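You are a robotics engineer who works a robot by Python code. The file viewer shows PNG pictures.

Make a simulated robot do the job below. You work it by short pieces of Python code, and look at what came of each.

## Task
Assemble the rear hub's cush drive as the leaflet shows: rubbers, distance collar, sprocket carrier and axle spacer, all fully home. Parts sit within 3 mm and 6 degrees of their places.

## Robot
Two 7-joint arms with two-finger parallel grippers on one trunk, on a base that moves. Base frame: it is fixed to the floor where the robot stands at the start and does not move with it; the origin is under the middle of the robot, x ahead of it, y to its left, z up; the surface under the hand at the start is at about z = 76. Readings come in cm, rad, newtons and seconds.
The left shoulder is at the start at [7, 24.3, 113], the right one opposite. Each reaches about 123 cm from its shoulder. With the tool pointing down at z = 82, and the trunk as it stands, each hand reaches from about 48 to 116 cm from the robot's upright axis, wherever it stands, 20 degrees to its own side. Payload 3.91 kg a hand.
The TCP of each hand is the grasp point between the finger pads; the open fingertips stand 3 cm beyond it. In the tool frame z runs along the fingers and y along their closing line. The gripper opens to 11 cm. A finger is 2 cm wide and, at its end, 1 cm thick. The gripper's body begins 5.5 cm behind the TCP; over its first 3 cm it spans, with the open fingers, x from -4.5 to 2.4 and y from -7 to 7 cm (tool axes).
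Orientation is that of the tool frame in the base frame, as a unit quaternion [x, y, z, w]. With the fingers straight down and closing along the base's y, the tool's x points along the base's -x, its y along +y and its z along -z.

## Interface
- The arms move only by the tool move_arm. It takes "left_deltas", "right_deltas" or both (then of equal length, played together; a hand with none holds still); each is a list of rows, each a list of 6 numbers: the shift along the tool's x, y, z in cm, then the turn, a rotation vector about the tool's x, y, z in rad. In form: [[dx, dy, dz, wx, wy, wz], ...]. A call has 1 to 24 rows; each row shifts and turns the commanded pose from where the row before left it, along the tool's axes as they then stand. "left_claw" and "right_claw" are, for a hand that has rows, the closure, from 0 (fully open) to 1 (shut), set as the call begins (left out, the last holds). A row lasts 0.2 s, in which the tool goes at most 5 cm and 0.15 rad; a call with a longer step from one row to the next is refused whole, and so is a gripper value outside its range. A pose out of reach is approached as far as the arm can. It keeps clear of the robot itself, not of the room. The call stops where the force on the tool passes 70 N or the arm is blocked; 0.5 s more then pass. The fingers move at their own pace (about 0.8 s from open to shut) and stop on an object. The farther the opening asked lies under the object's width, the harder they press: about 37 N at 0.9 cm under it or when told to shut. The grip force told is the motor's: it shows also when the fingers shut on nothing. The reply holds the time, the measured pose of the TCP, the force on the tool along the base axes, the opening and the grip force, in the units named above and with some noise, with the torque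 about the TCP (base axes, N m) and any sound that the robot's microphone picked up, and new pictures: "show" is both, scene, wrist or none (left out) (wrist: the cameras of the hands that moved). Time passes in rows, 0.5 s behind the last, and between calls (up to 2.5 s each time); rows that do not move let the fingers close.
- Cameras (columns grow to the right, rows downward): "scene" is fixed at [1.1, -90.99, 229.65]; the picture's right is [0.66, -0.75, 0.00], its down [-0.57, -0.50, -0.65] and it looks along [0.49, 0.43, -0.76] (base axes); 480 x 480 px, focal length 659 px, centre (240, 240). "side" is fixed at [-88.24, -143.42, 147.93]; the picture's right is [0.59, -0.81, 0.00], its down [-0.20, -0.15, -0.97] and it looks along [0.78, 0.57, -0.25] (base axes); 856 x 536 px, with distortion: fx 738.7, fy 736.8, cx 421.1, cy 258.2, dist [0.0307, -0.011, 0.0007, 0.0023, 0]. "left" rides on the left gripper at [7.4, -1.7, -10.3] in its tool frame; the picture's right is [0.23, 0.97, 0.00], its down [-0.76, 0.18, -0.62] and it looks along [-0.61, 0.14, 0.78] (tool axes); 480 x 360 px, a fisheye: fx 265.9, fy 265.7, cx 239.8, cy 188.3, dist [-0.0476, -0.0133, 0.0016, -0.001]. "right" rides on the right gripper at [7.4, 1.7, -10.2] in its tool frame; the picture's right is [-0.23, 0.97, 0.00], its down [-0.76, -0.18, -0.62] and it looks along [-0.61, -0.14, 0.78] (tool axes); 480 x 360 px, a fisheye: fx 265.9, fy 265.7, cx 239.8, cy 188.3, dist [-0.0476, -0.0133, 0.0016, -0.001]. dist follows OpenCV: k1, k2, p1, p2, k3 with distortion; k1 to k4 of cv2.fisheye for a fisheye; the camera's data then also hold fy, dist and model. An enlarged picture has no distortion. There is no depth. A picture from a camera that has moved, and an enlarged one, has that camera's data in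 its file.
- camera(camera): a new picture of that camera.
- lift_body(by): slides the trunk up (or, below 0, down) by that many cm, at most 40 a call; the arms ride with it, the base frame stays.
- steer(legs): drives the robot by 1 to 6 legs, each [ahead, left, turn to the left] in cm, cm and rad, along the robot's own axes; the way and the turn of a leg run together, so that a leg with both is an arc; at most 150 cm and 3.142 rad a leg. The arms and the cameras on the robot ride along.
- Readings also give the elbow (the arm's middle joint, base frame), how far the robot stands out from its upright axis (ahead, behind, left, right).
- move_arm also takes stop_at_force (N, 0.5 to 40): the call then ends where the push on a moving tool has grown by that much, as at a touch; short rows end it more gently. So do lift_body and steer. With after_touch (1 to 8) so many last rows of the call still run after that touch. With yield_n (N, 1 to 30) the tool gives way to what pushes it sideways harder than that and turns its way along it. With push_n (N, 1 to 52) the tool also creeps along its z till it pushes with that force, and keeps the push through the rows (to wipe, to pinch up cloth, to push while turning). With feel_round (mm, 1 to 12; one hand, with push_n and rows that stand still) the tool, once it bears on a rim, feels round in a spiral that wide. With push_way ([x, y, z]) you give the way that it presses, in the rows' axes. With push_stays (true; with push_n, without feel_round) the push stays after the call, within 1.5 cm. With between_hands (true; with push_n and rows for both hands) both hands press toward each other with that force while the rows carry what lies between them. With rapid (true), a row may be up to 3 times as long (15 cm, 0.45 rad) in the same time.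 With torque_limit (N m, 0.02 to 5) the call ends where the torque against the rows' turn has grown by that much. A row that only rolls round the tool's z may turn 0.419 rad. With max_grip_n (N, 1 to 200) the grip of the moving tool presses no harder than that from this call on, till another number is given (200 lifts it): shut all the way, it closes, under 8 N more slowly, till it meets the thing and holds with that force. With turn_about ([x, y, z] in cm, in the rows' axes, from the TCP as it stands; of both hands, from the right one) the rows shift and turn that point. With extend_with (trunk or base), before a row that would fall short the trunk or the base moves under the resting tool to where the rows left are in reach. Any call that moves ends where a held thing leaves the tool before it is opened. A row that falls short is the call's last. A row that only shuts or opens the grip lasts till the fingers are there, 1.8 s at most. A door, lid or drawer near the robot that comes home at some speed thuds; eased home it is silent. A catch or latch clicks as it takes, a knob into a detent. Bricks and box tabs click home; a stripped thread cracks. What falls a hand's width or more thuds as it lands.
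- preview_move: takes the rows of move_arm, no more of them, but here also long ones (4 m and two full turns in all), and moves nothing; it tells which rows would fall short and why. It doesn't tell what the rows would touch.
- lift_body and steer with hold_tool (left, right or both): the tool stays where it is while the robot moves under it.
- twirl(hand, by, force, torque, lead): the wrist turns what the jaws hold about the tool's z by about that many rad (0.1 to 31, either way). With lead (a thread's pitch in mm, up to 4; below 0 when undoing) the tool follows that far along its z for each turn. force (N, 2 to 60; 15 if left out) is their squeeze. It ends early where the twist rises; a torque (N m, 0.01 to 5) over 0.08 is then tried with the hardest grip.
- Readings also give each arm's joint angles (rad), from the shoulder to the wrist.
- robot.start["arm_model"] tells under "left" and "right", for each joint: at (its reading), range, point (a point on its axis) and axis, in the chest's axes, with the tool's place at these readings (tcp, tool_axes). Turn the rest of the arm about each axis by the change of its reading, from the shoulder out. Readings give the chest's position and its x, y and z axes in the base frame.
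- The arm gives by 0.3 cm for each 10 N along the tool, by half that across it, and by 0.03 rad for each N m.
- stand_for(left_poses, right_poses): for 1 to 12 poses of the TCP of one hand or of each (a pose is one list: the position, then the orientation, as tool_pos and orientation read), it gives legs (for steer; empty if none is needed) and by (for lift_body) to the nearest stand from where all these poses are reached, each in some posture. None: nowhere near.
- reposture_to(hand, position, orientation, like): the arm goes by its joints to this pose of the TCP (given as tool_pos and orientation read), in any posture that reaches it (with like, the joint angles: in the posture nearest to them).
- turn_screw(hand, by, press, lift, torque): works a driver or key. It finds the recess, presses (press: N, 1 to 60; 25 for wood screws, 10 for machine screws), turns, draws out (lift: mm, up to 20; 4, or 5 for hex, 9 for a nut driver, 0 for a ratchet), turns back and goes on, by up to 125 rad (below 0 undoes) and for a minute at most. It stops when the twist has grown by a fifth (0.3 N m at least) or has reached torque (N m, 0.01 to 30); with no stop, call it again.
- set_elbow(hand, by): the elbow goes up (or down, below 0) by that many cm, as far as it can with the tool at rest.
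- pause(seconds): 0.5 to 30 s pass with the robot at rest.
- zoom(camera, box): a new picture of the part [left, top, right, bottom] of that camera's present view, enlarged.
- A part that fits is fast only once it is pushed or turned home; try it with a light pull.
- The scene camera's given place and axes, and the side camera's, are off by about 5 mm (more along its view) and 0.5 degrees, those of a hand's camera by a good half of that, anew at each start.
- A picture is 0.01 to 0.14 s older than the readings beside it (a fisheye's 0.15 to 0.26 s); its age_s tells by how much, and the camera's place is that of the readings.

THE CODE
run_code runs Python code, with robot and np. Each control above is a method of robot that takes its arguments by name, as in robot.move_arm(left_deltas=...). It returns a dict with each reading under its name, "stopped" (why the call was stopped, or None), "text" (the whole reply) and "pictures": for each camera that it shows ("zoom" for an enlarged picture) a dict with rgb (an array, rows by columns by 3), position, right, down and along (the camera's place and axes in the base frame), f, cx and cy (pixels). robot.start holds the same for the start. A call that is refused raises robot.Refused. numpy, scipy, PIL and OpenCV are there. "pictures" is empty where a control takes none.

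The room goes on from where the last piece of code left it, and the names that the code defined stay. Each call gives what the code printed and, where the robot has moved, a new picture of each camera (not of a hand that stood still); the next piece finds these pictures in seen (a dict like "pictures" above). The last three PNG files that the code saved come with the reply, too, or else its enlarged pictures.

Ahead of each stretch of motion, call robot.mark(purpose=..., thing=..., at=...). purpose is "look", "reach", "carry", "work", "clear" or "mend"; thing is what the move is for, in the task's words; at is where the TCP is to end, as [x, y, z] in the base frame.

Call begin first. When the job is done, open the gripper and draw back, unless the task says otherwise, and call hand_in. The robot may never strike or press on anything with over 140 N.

Request:
begin()

```text
The code runs in /workdir/runs/start0.
t: 0.0
left_tool_pos: [83.83, 9.08, 116.46]
left_orientation: [0.0, 1.0, 0.001, 0.0]
left_contact_force: [0.5, 0.0, 0.1]
left_wrist_torque: [0.03, -0.03, 0.02]
left_finger_gap: 11.01
left_gripper_force: 0.1
left_joint angles: [1.574, 0.48, -1.124, 1.518, 1.541, -2.014, 1.031]
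left_elbow: [56.32, 46.01, 114.88]
right_tool_pos: [56.0, -48.45, 116.27]
right_orientation: [0.0, 1.0, 0.0, 0.0]
right_contact_force: [-1.0, -0.2, 0.1]
right_wrist_torque: [0.0, -0.01, -0.04]
right_finger_gap: 11.0
right_gripper_force: 0.0
right_joint angles: [-0.023, 2.023, 0.234, 2.103, 2.056, -1.503, 0.576]
right_elbow: [11.27, -72.55, 137.28]
trunk travel left (down, up): [-57.5, 36.5]
robot x, y, heading: [0.32, -0.0, -0.002]
stands out: [90.3, 27.0, 55.6, 82.8]
chest position: [0.99, -0.24, 112.98]
chest axes: [[1.0, 0.0, -0.0084], [0.0, 1.0, 0.0026], [0.0084, -0.0026, 1.0]]
at 0 s; pictures: scene, right, left, side
```

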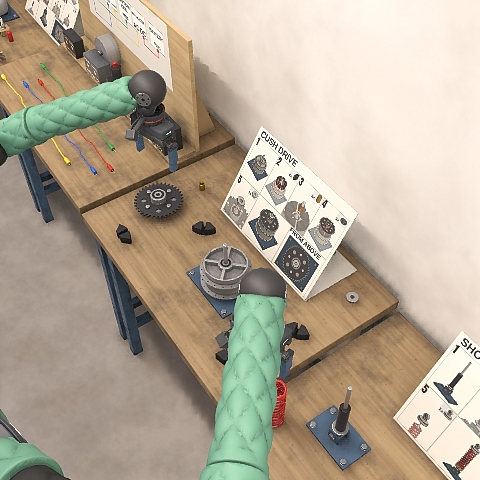

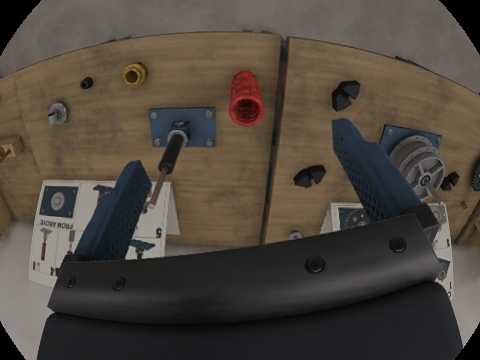

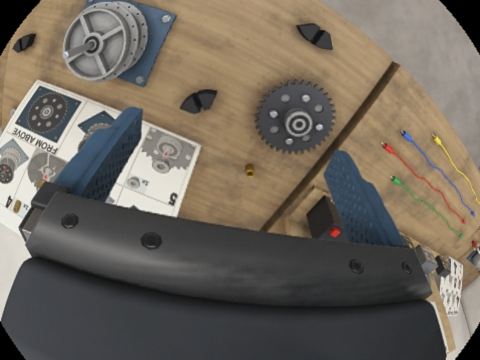

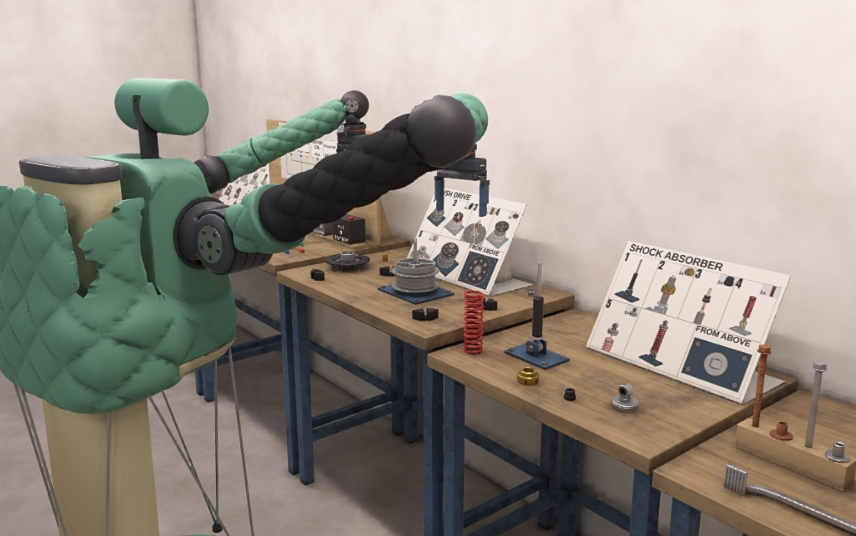

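```python
from PIL import Image
import cv2
def save(p,name,scale=1):
    im=Image.fromarray(p['rgb'] if isinstance(p,dict) else p)
    if scale!=1: im=im.resize((int(im.width*scale),int(im.height*scale)),Image.LANCZOS)
    im.save(name)
z1=robot.zoom(camera='scene',box=[215,120,365,305])
print(z1['text']); print({k:(v.shape if k=='rgb' else v) for k,v in z1['pictures']['zoom'].items()})
save(z1['pictures']['zoom'],'a.png',2)
z2=robot.zoom(camera='side',box=[405,180,535,300])
save(z2['pictures']['zoom'],'b.png',2)
z3=robot.zoom(camera='left',box=[0,70,210,230])
save(z3['pictures']['zoom'],'c.png',2)
print(robot.start.keys())
print(robot.start['arm_model'])
```

```text
2.59 times; it has an f, cx and cy of its own
{'position': array([  1.1 , -90.99, 229.65]), 'right': array([ 0.6561, -0.7547,  0.    ]), 'down': array([-0.5707, -0.4961, -0.6544]), 'along': array([ 0.4939,  0.4293, -0.7562]), 'f': 1710.9, 'cx': 110.3, 'cy': 311.4, 'age_s': 0.051, 'rgb': (480, 480, 3)}
dict_keys(['stopped', 'text', 't', 'left_tool_pos', 'left_orientation', 'left_contact_force', 'left_wrist_torque', 'left_finger_gap', 'left_gripper_force', 'left_joint angles', 'left_elbow', 'right_tool_pos', 'right_orientation', 'right_contact_force', 'right_wrist_torque', 'right_finger_gap', 'right_gripper_force', 'right_joint angles', 'right_elbow', 'trunk travel left (down, up)', 'robot x, y, heading', 'stands out', 'chest position', 'chest axes', 'pictures', 'arm_model'])
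{'left': {'at': [1.57341, 0.47927, -1.12329, 1.51861, 1.54182, -2.01394, 1.03201], 'range': [[-1.15192, 2.96706], [-0.40143, 2.56563], [-2.56563, 2.56563], [0.03491, 2.51327], [-2.86234, 2.86234], [-2.00713, 2.00713], [-3.00197, 3.00197]], 'point': [[6.05, 15.88, 0.08], [6.05, 24.55, 0.06], [20.44, 32.03, 0.2], [55.56, 46.52, 2.16], [66.06, 36.02, 9.12], [81.56, 9.76, 24.03], [81.65, 9.73, 18.53]], 'axis': [[0.0, -1.0, 0.0026], [-0.0111, 0.0026, 0.9999], [-0.8873, -0.4611, -0.0086], [0.2094, -0.3863, -0.8983], [-0.4565, 0.7737, -0.4392], [-0.8582, -0.5131, -0.0118], [-0.016, 0.0038, 0.9999]], 'slides': [False, False, False, False, False, False, False], 'tcp': [81.86, 9.68, 5.03], 'tool_axes': [[-0.9999, 0.0, -0.016], [0.0, 1.0, -0.0038], [0.016, -0.0038, -0.9999]]}, 'right': {'at': [-0.02339, 2.02336, 0.23318, 2.10277, 2.05635, -1.5029, 0.57509], 'range': [[-1.15192, 2.96706], [-0.40143, 2.56563], [-2.56563, 2.56563], [0.03491, 2.51327], [-2.86234, 2.86234], [-2.00713, 2.00713], [-3.00197, 3.00197]], 'point': [[6.05, -15.29, 0.17], [6.05, -23.95, 0.19], [6.15, -38.52, 7.32], [10.02, -72.15, 24.68], [25.26, -66.15, 25.54], [53.7, -47.72, 23.61], [53.79, -47.74, 18.11]], 'axis': [[0.0, -1.0, 0.0026], [-0.9999, 0.0001, 0.015], [0.0066, -0.8982, 0.4396], [-0.2179, 0.4278, 0.8772], [0.8377, 0.5431, -0.0568], [0.5446, -0.8386, 0.0121], [0.016, -0.0041, -0.9999]], 'slides': [False, False, False, False, False, False, False], 'tcp': [54.01, -47.8, 4.62], 'tool_axes': [[-0.9999, -0.0009, -0.0159], [-0.0009, 1.0, -0.0041], [0.016, -0.0041, -0.9999]]}}
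at 0 s; pictures: a.png, b.png, c.png
```

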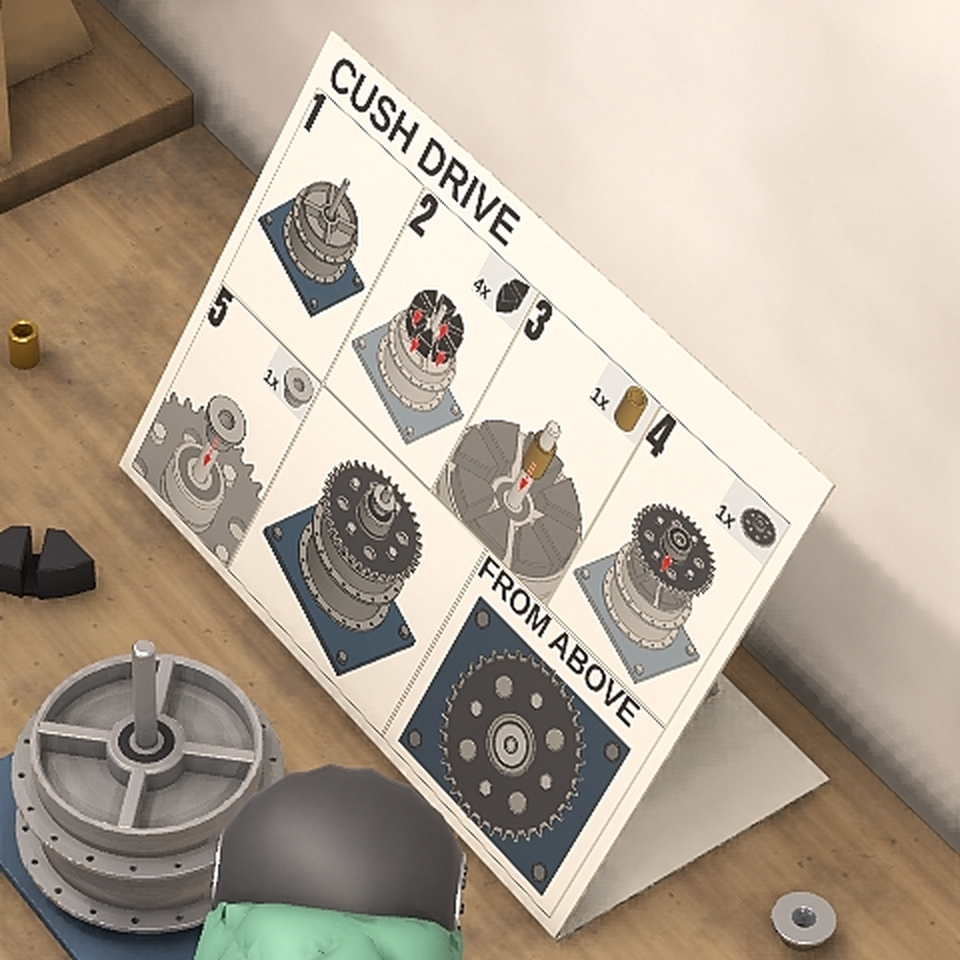

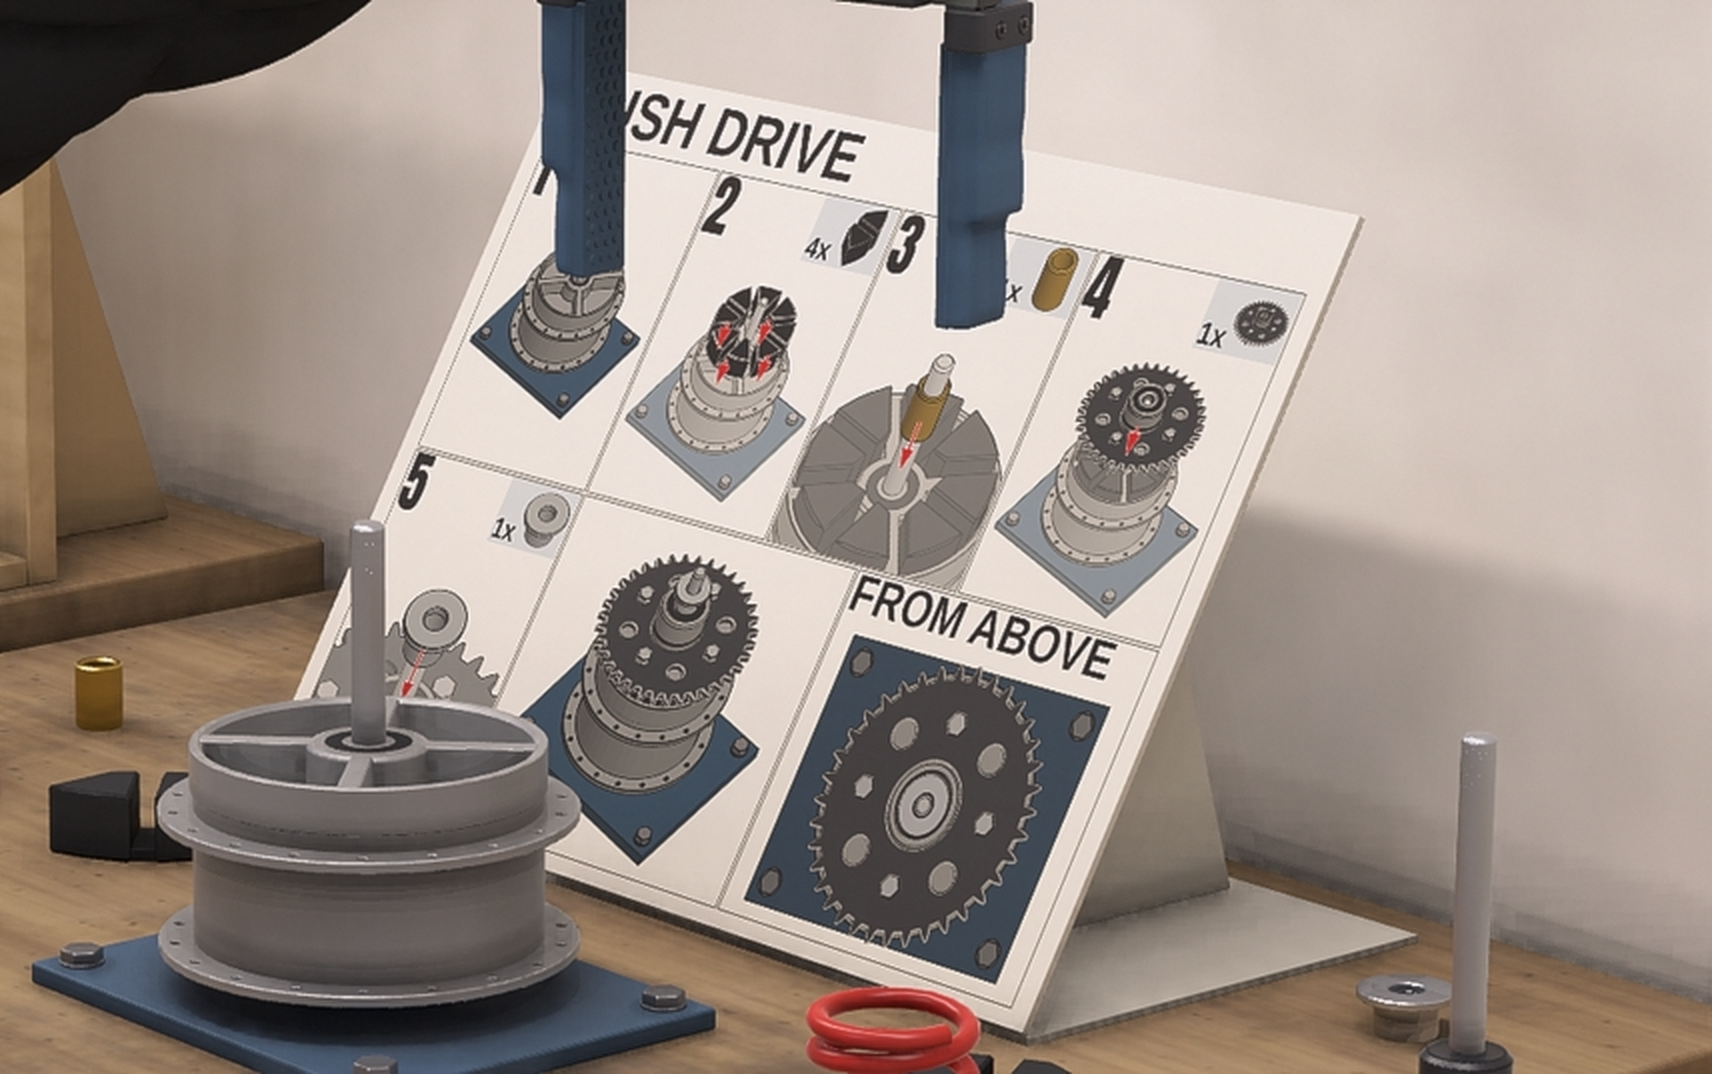

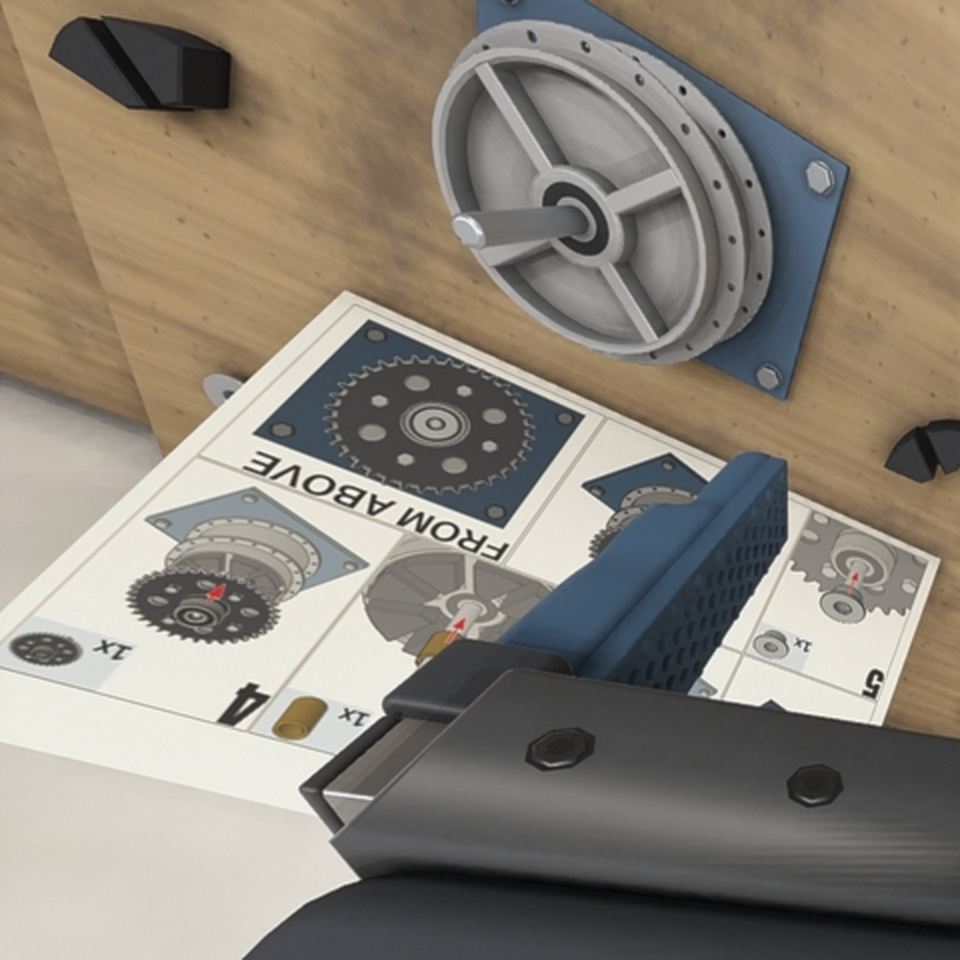

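```python
Z={}
def zoom(name,cam,box,scale=2,f=None):
    z=robot.zoom(camera=cam,box=box)
    p=z['pictures']['zoom']; Z[name]=p
    save(p,name+'.png',scale)
    print(name,p['rgb'].shape,z['text'])
    return p
zoom('l1','side',[448,198,498,248],1.5)
zoom('l2','side',[478,200,528,250],1.5)
zoom('l3','side',[445,235,505,295],1.5)
print({c:{k:(v.shape if k=='rgb' else v) for k,v in p.items()} for c,p in robot.start['pictures'].items()})
```

```text
l1 (537, 856, 3) 10.71 times; it has an f, cx and cy of its own
l2 (537, 856, 3) 10.71 times; it has an f, cx and cy of its own
l3 (537, 856, 3) 8.93 times; it has an f, cx and cy of its own
{'scene': {'position': array([  1.1 , -90.99, 229.65]), 'right': array([ 0.6561, -0.7547,  0.    ]), 'down': array([-0.5707, -0.4961, -0.6544]), 'along': array([ 0.4939,  0.4293, -0.7562]), 'f': 659.4, 'cx': 240.0, 'cy': 240.0, 'age_s': 0.051, 'rgb': (480, 480, 3)}, 'right': {'position': array([ 48.58, -46.73, 126.63]), 'right': array([0.2273, 0.9738, 0.002 ]), 'down': array([ 0.761 , -0.1789,  0.6236]), 'along': array([ 0.6076, -0.1403, -0.7818]), 'f': 265.9, 'cx': 239.8, 'cy': 188.3, 'fy': 265.7, 'dist': array([-0.0476, -0.0133,  0.0016, -0.001 ]), 'model': 'fisheye', 'age_s': 0.224, 'rgb': (360, 480, 3)}, 'left': {'position': array([ 76.56,   7.38, 126.77]), 'right': array([-0.2271,  0.9738,  0.0016]), 'down': array([0.7614, 0.1765, 0.6238]), 'along': array([ 0.6073,  0.1429, -0.7816]), 'f': 265.9, 'cx': 239.8, 'cy': 188.3, 'fy': 265.7, 'dist': array([-0.0476, -0.0133,  0.0016, -0.001 ]), 'model': 'fisheye', 'age_s': 0.183, 'rgb': (360, 480, 3)}, 'side': {'position': array([ -88.24, -143.42,  147.93]), 'right': array([ 0.5908, -0.8068,  0.    ]), 'down': array([-0.2042, -0.1495, -0.9674]), 'along': array([ 0.7806,  0.5715, -0.2531]),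 'f': 738.7, 'cx': 421.1, 'cy': 258.2, 'fy': 736.8, 'dist': array([ 0.0307, -0.011 ,  0.0007,  0.0023,  0.    ]), 'model': 'radial', 'age_s': 0.047, 'rgb': (536, 856, 3)}}
at 0 s; pictures: l1.png, l2.png, l3.png
```

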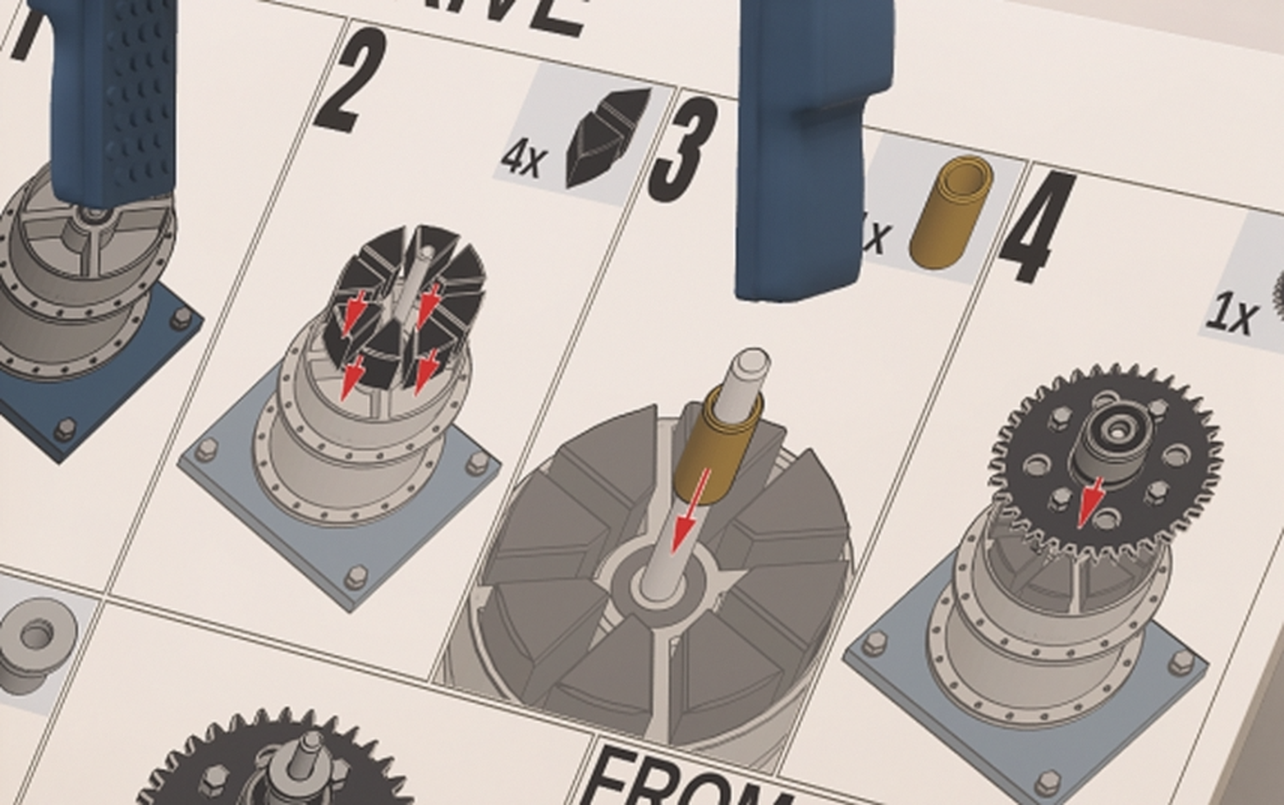

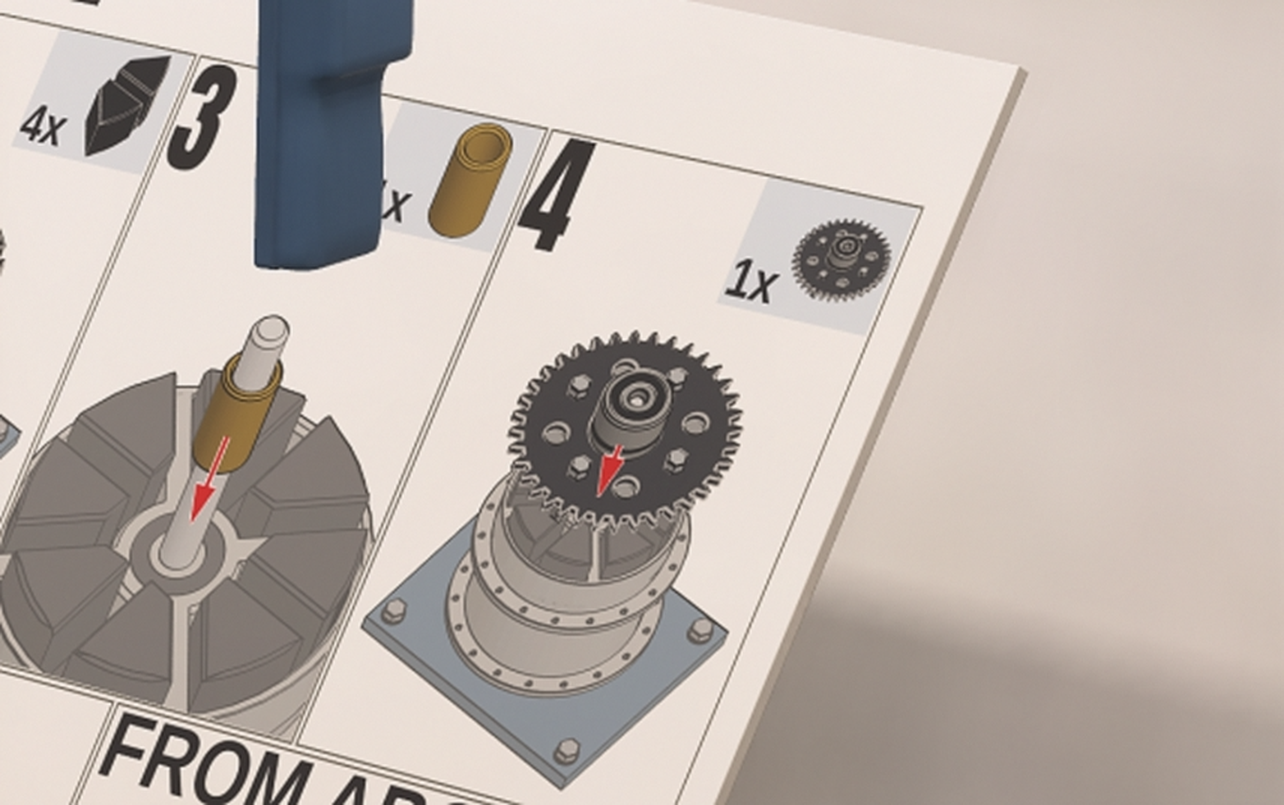

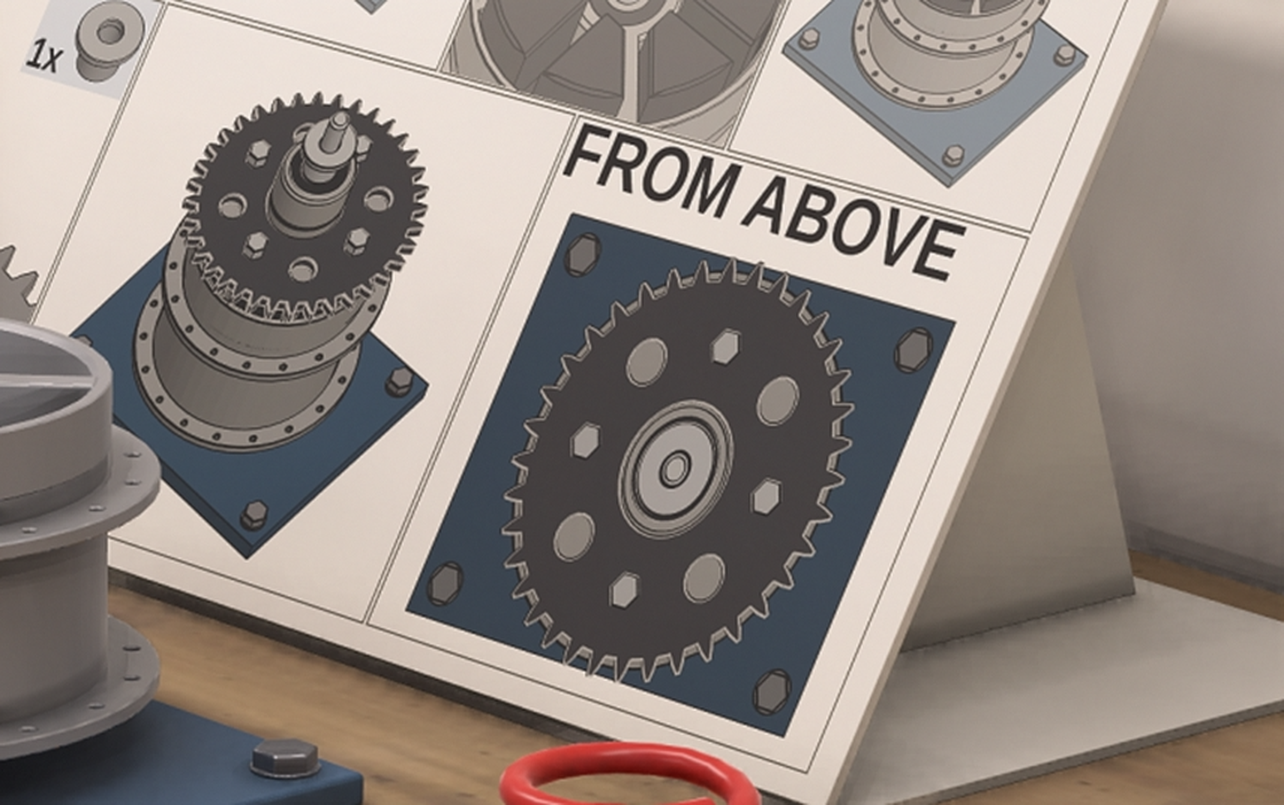

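```python
zoom('s_hub','side',[380,232,455,307],1.5)
zoom('s_left','side',[303,243,400,290],1.5)
zoom('s_right','side',[405,280,545,328],1.5)
```

```text
s_hub (537, 856, 3) 7.13 times; it has an f, cx and cy of its own
s_left (537, 856, 3) 8.82 times; it has an f, cx and cy of its own
s_right (537, 856, 3) 6.12 times; it has an f, cx and cy of its own
at 0 s; pictures: s_hub.png, s_left.png, s_right.png
```

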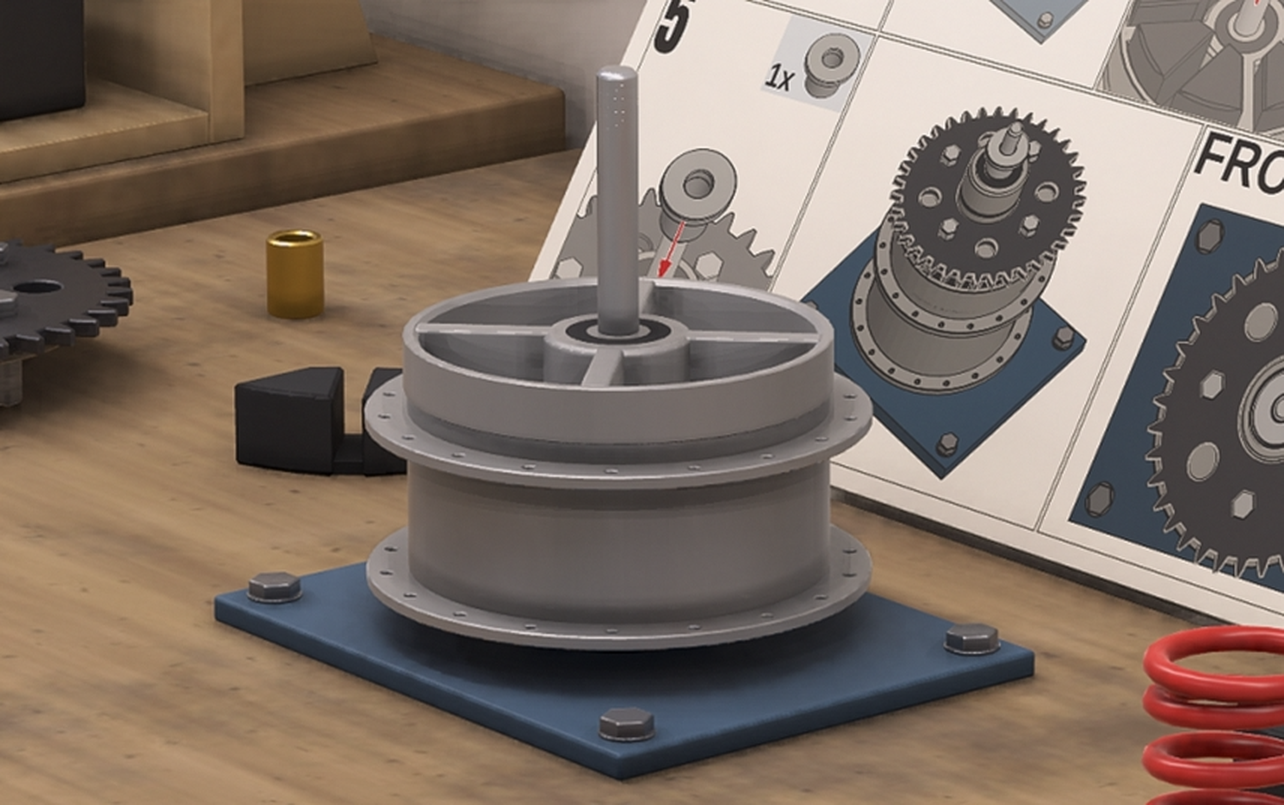

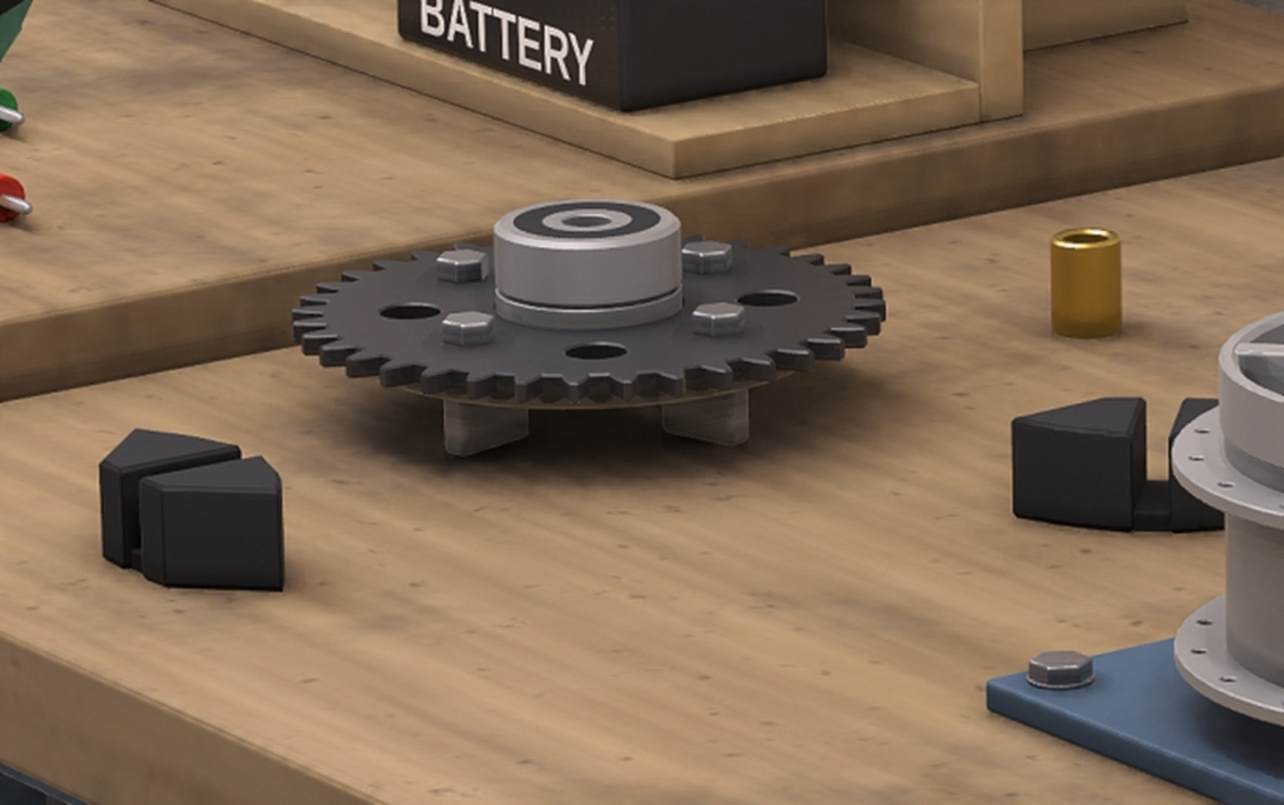

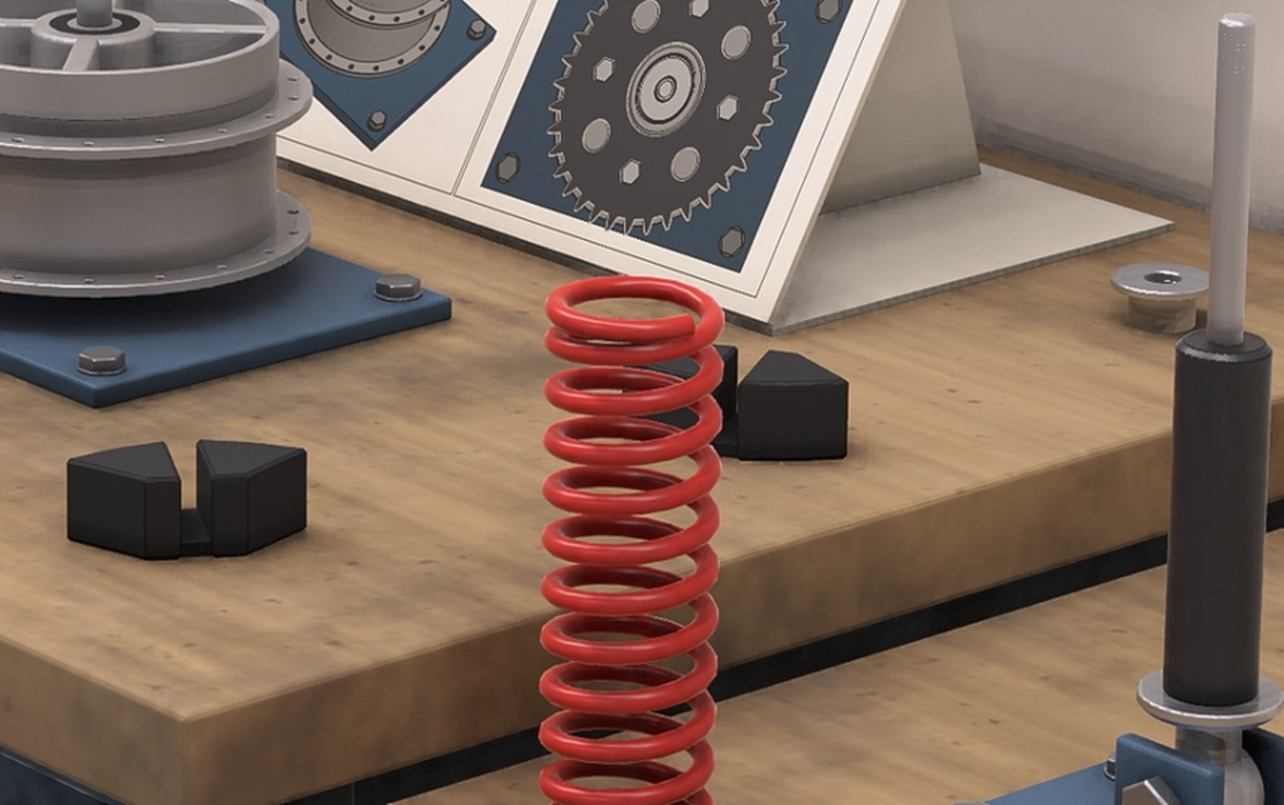

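```python
zoom('c_hub','scene',[185,235,265,315],2)
zoom('c_left','scene',[110,160,220,270],2)
zoom('c_right','scene',[270,275,370,375],2)
```

```text
c_hub (480, 480, 3) 6.00 times; it has an f, cx and cy of its own
c_left (480, 480, 3) 4.36 times; it has an f, cx and cy of its own
c_right (480, 480, 3) 4.80 times; it has an f, cx and cy of its own
at 0 s; pictures: c_hub.png, c_left.png, c_right.png
```

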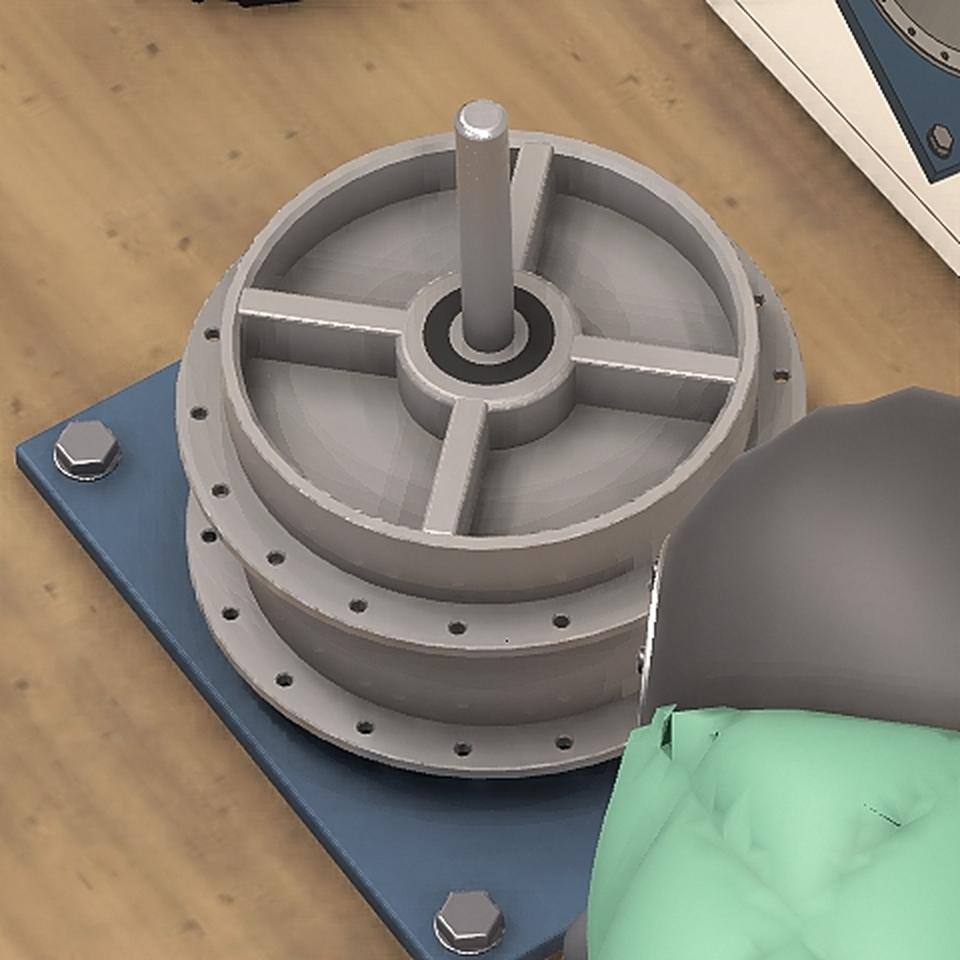

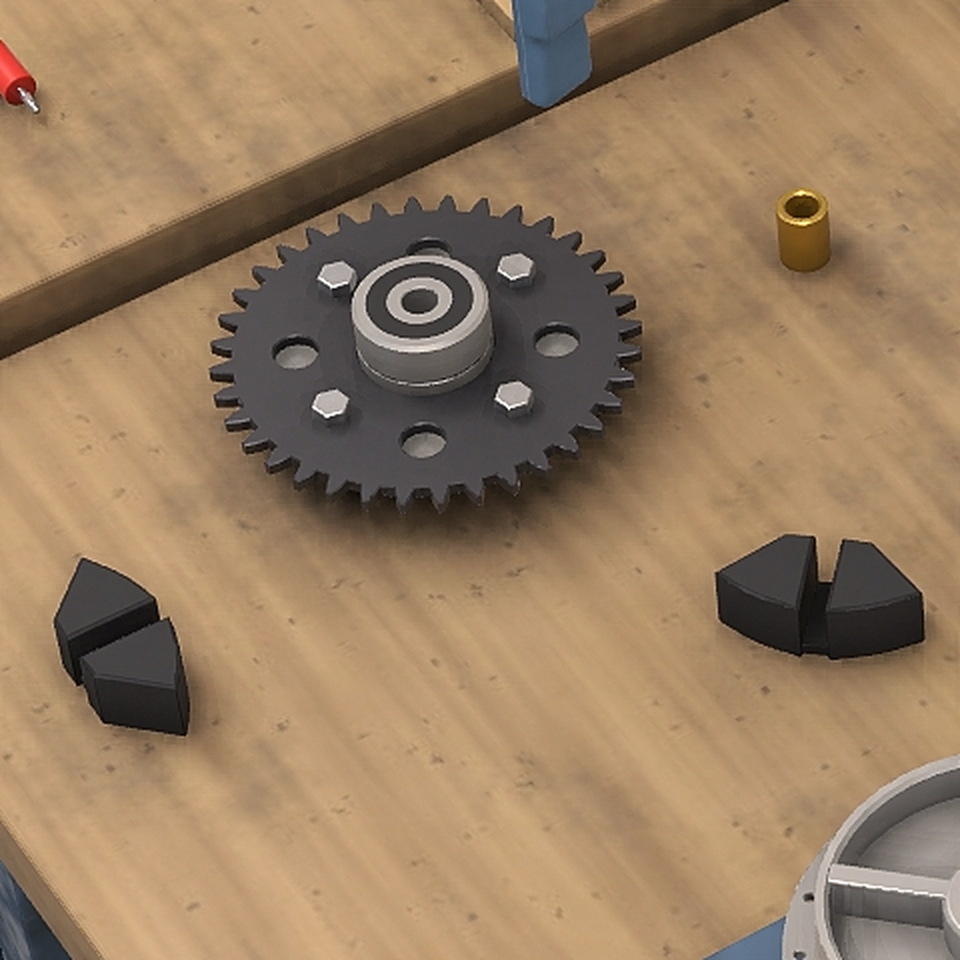

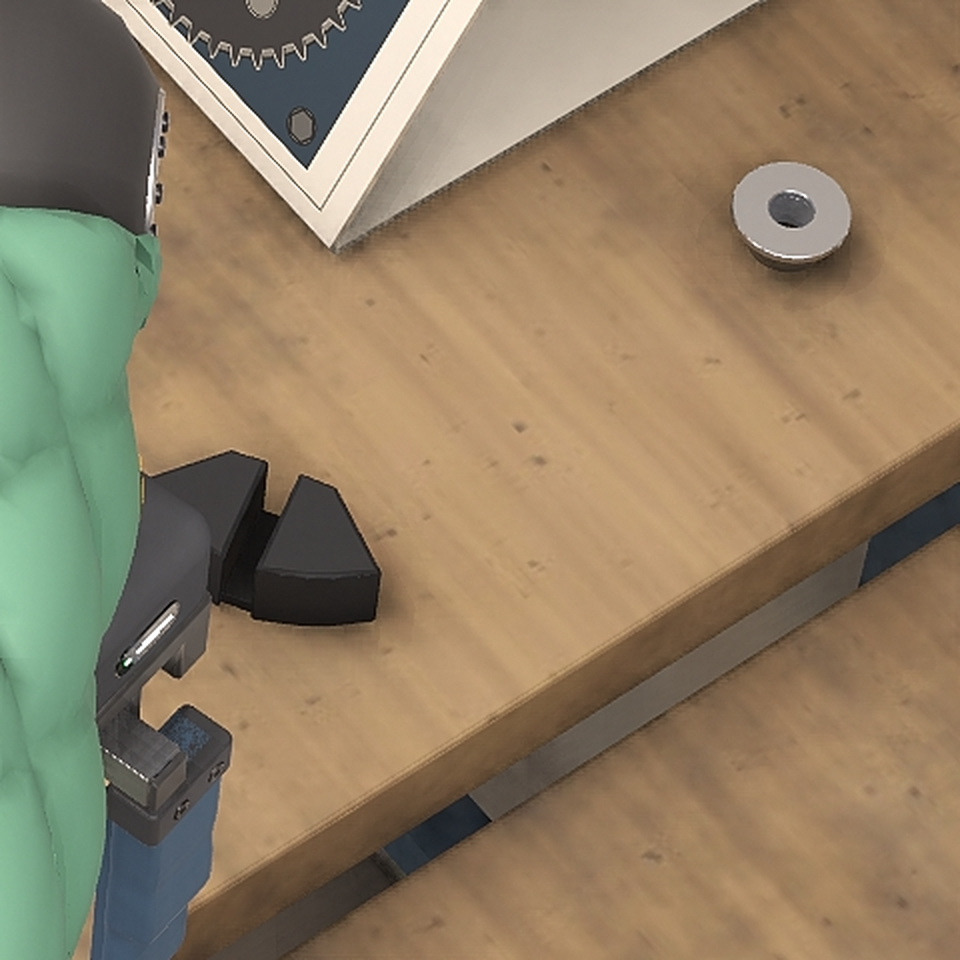

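```python
zoom('h_hub','left',[50,0,160,90],2)
zoom('h_car','left',[245,70,345,170],2)
zoom('h_r2','left',[170,72,230,132],2)
```

```text
h_hub (480, 480, 3) 1.77 times; it has an f, cx and cy of its own
h_car (480, 480, 3) 4.01 times; it has an f, cx and cy of its own
h_r2 (480, 480, 3) 6.62 times; it has an f, cx and cy of its own
at 0 s; pictures: h_hub.png, h_car.png, h_r2.png
```

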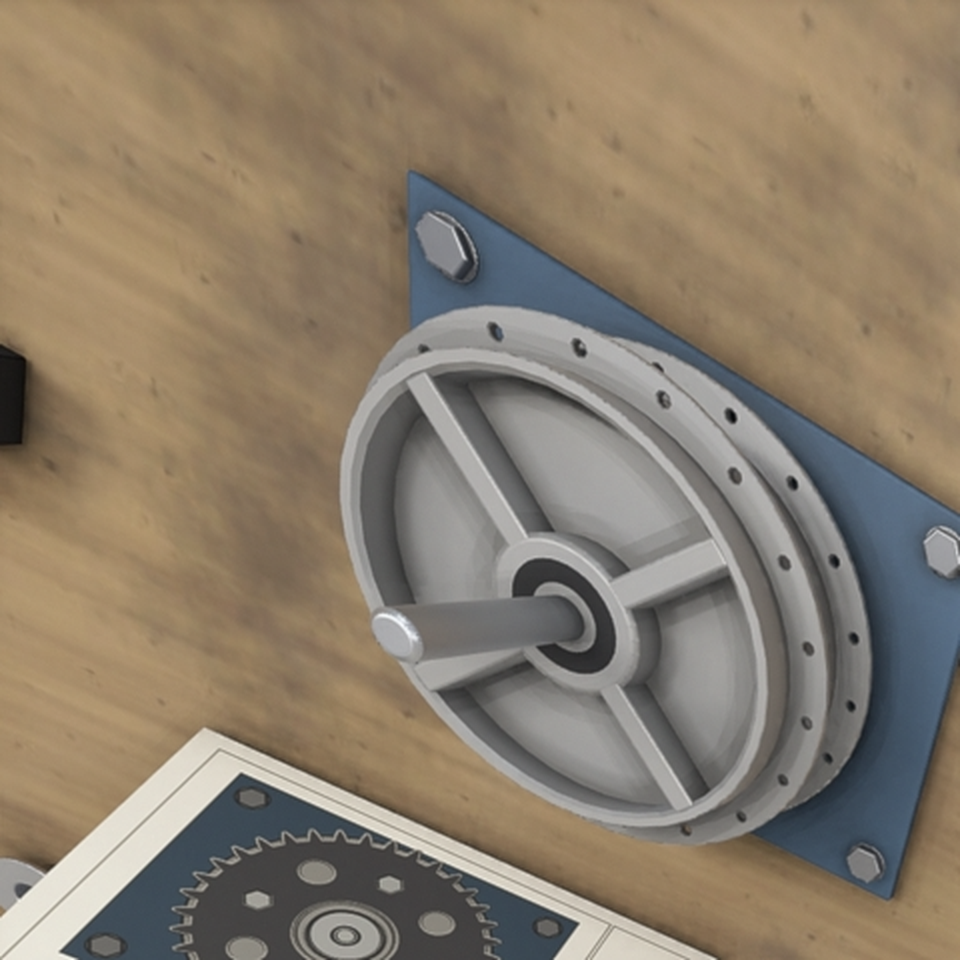

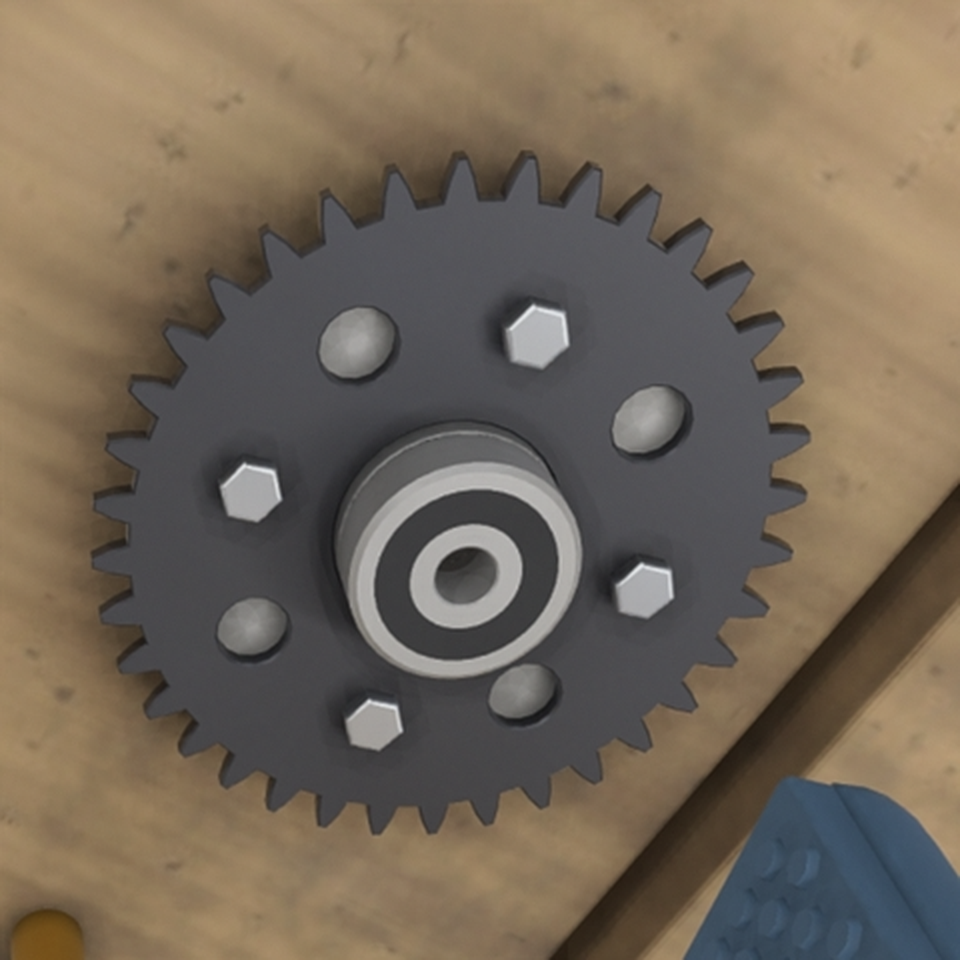

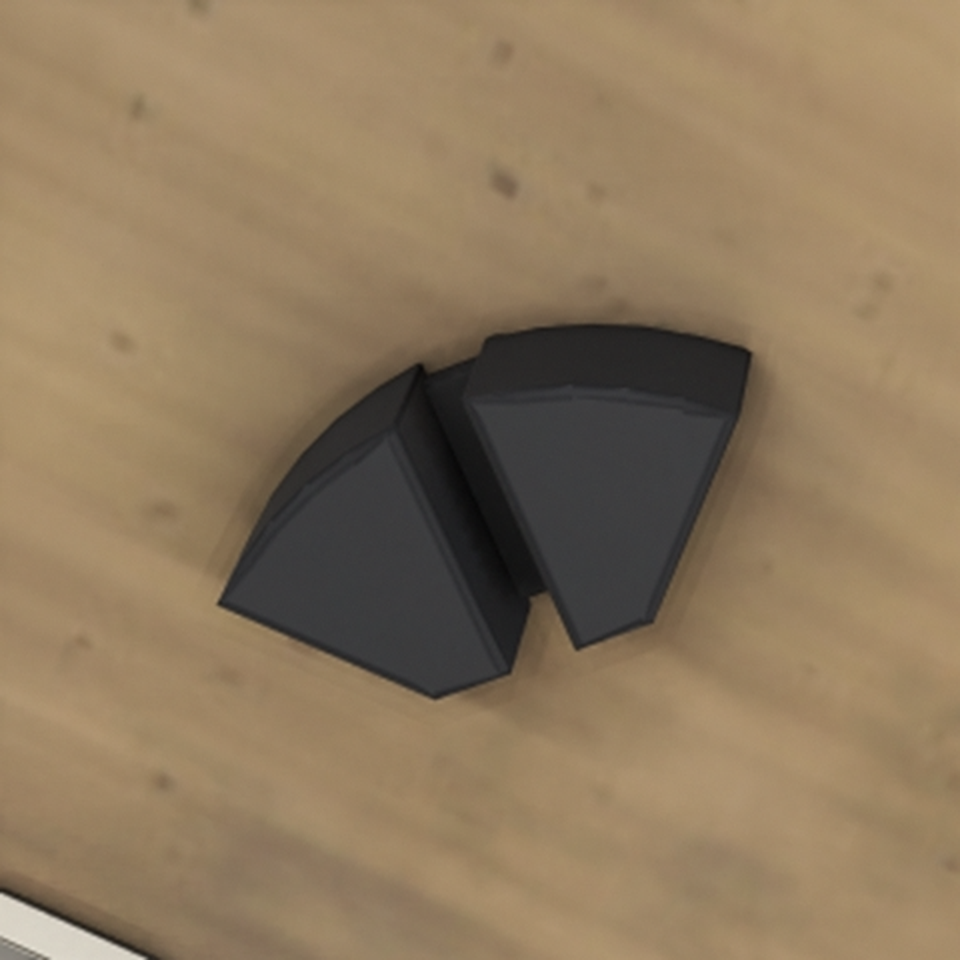

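```python
zoom('h_r1','left',[288,10,342,64],2)
zoom('h_r3','right',[316,68,376,128],2)
zoom('h_r4','right',[280,147,340,207],2)
```

```text
h_r1 (480, 480, 3) 4.78 times; it has an f, cx and cy of its own
h_r3 (480, 480, 3) 5.44 times; it has an f, cx and cy of its own
h_r4 (480, 480, 3) 6.73 times; it has an f, cx and cy of its own
at 0 s; pictures: h_r1.png, h_r3.png, h_r4.png
```

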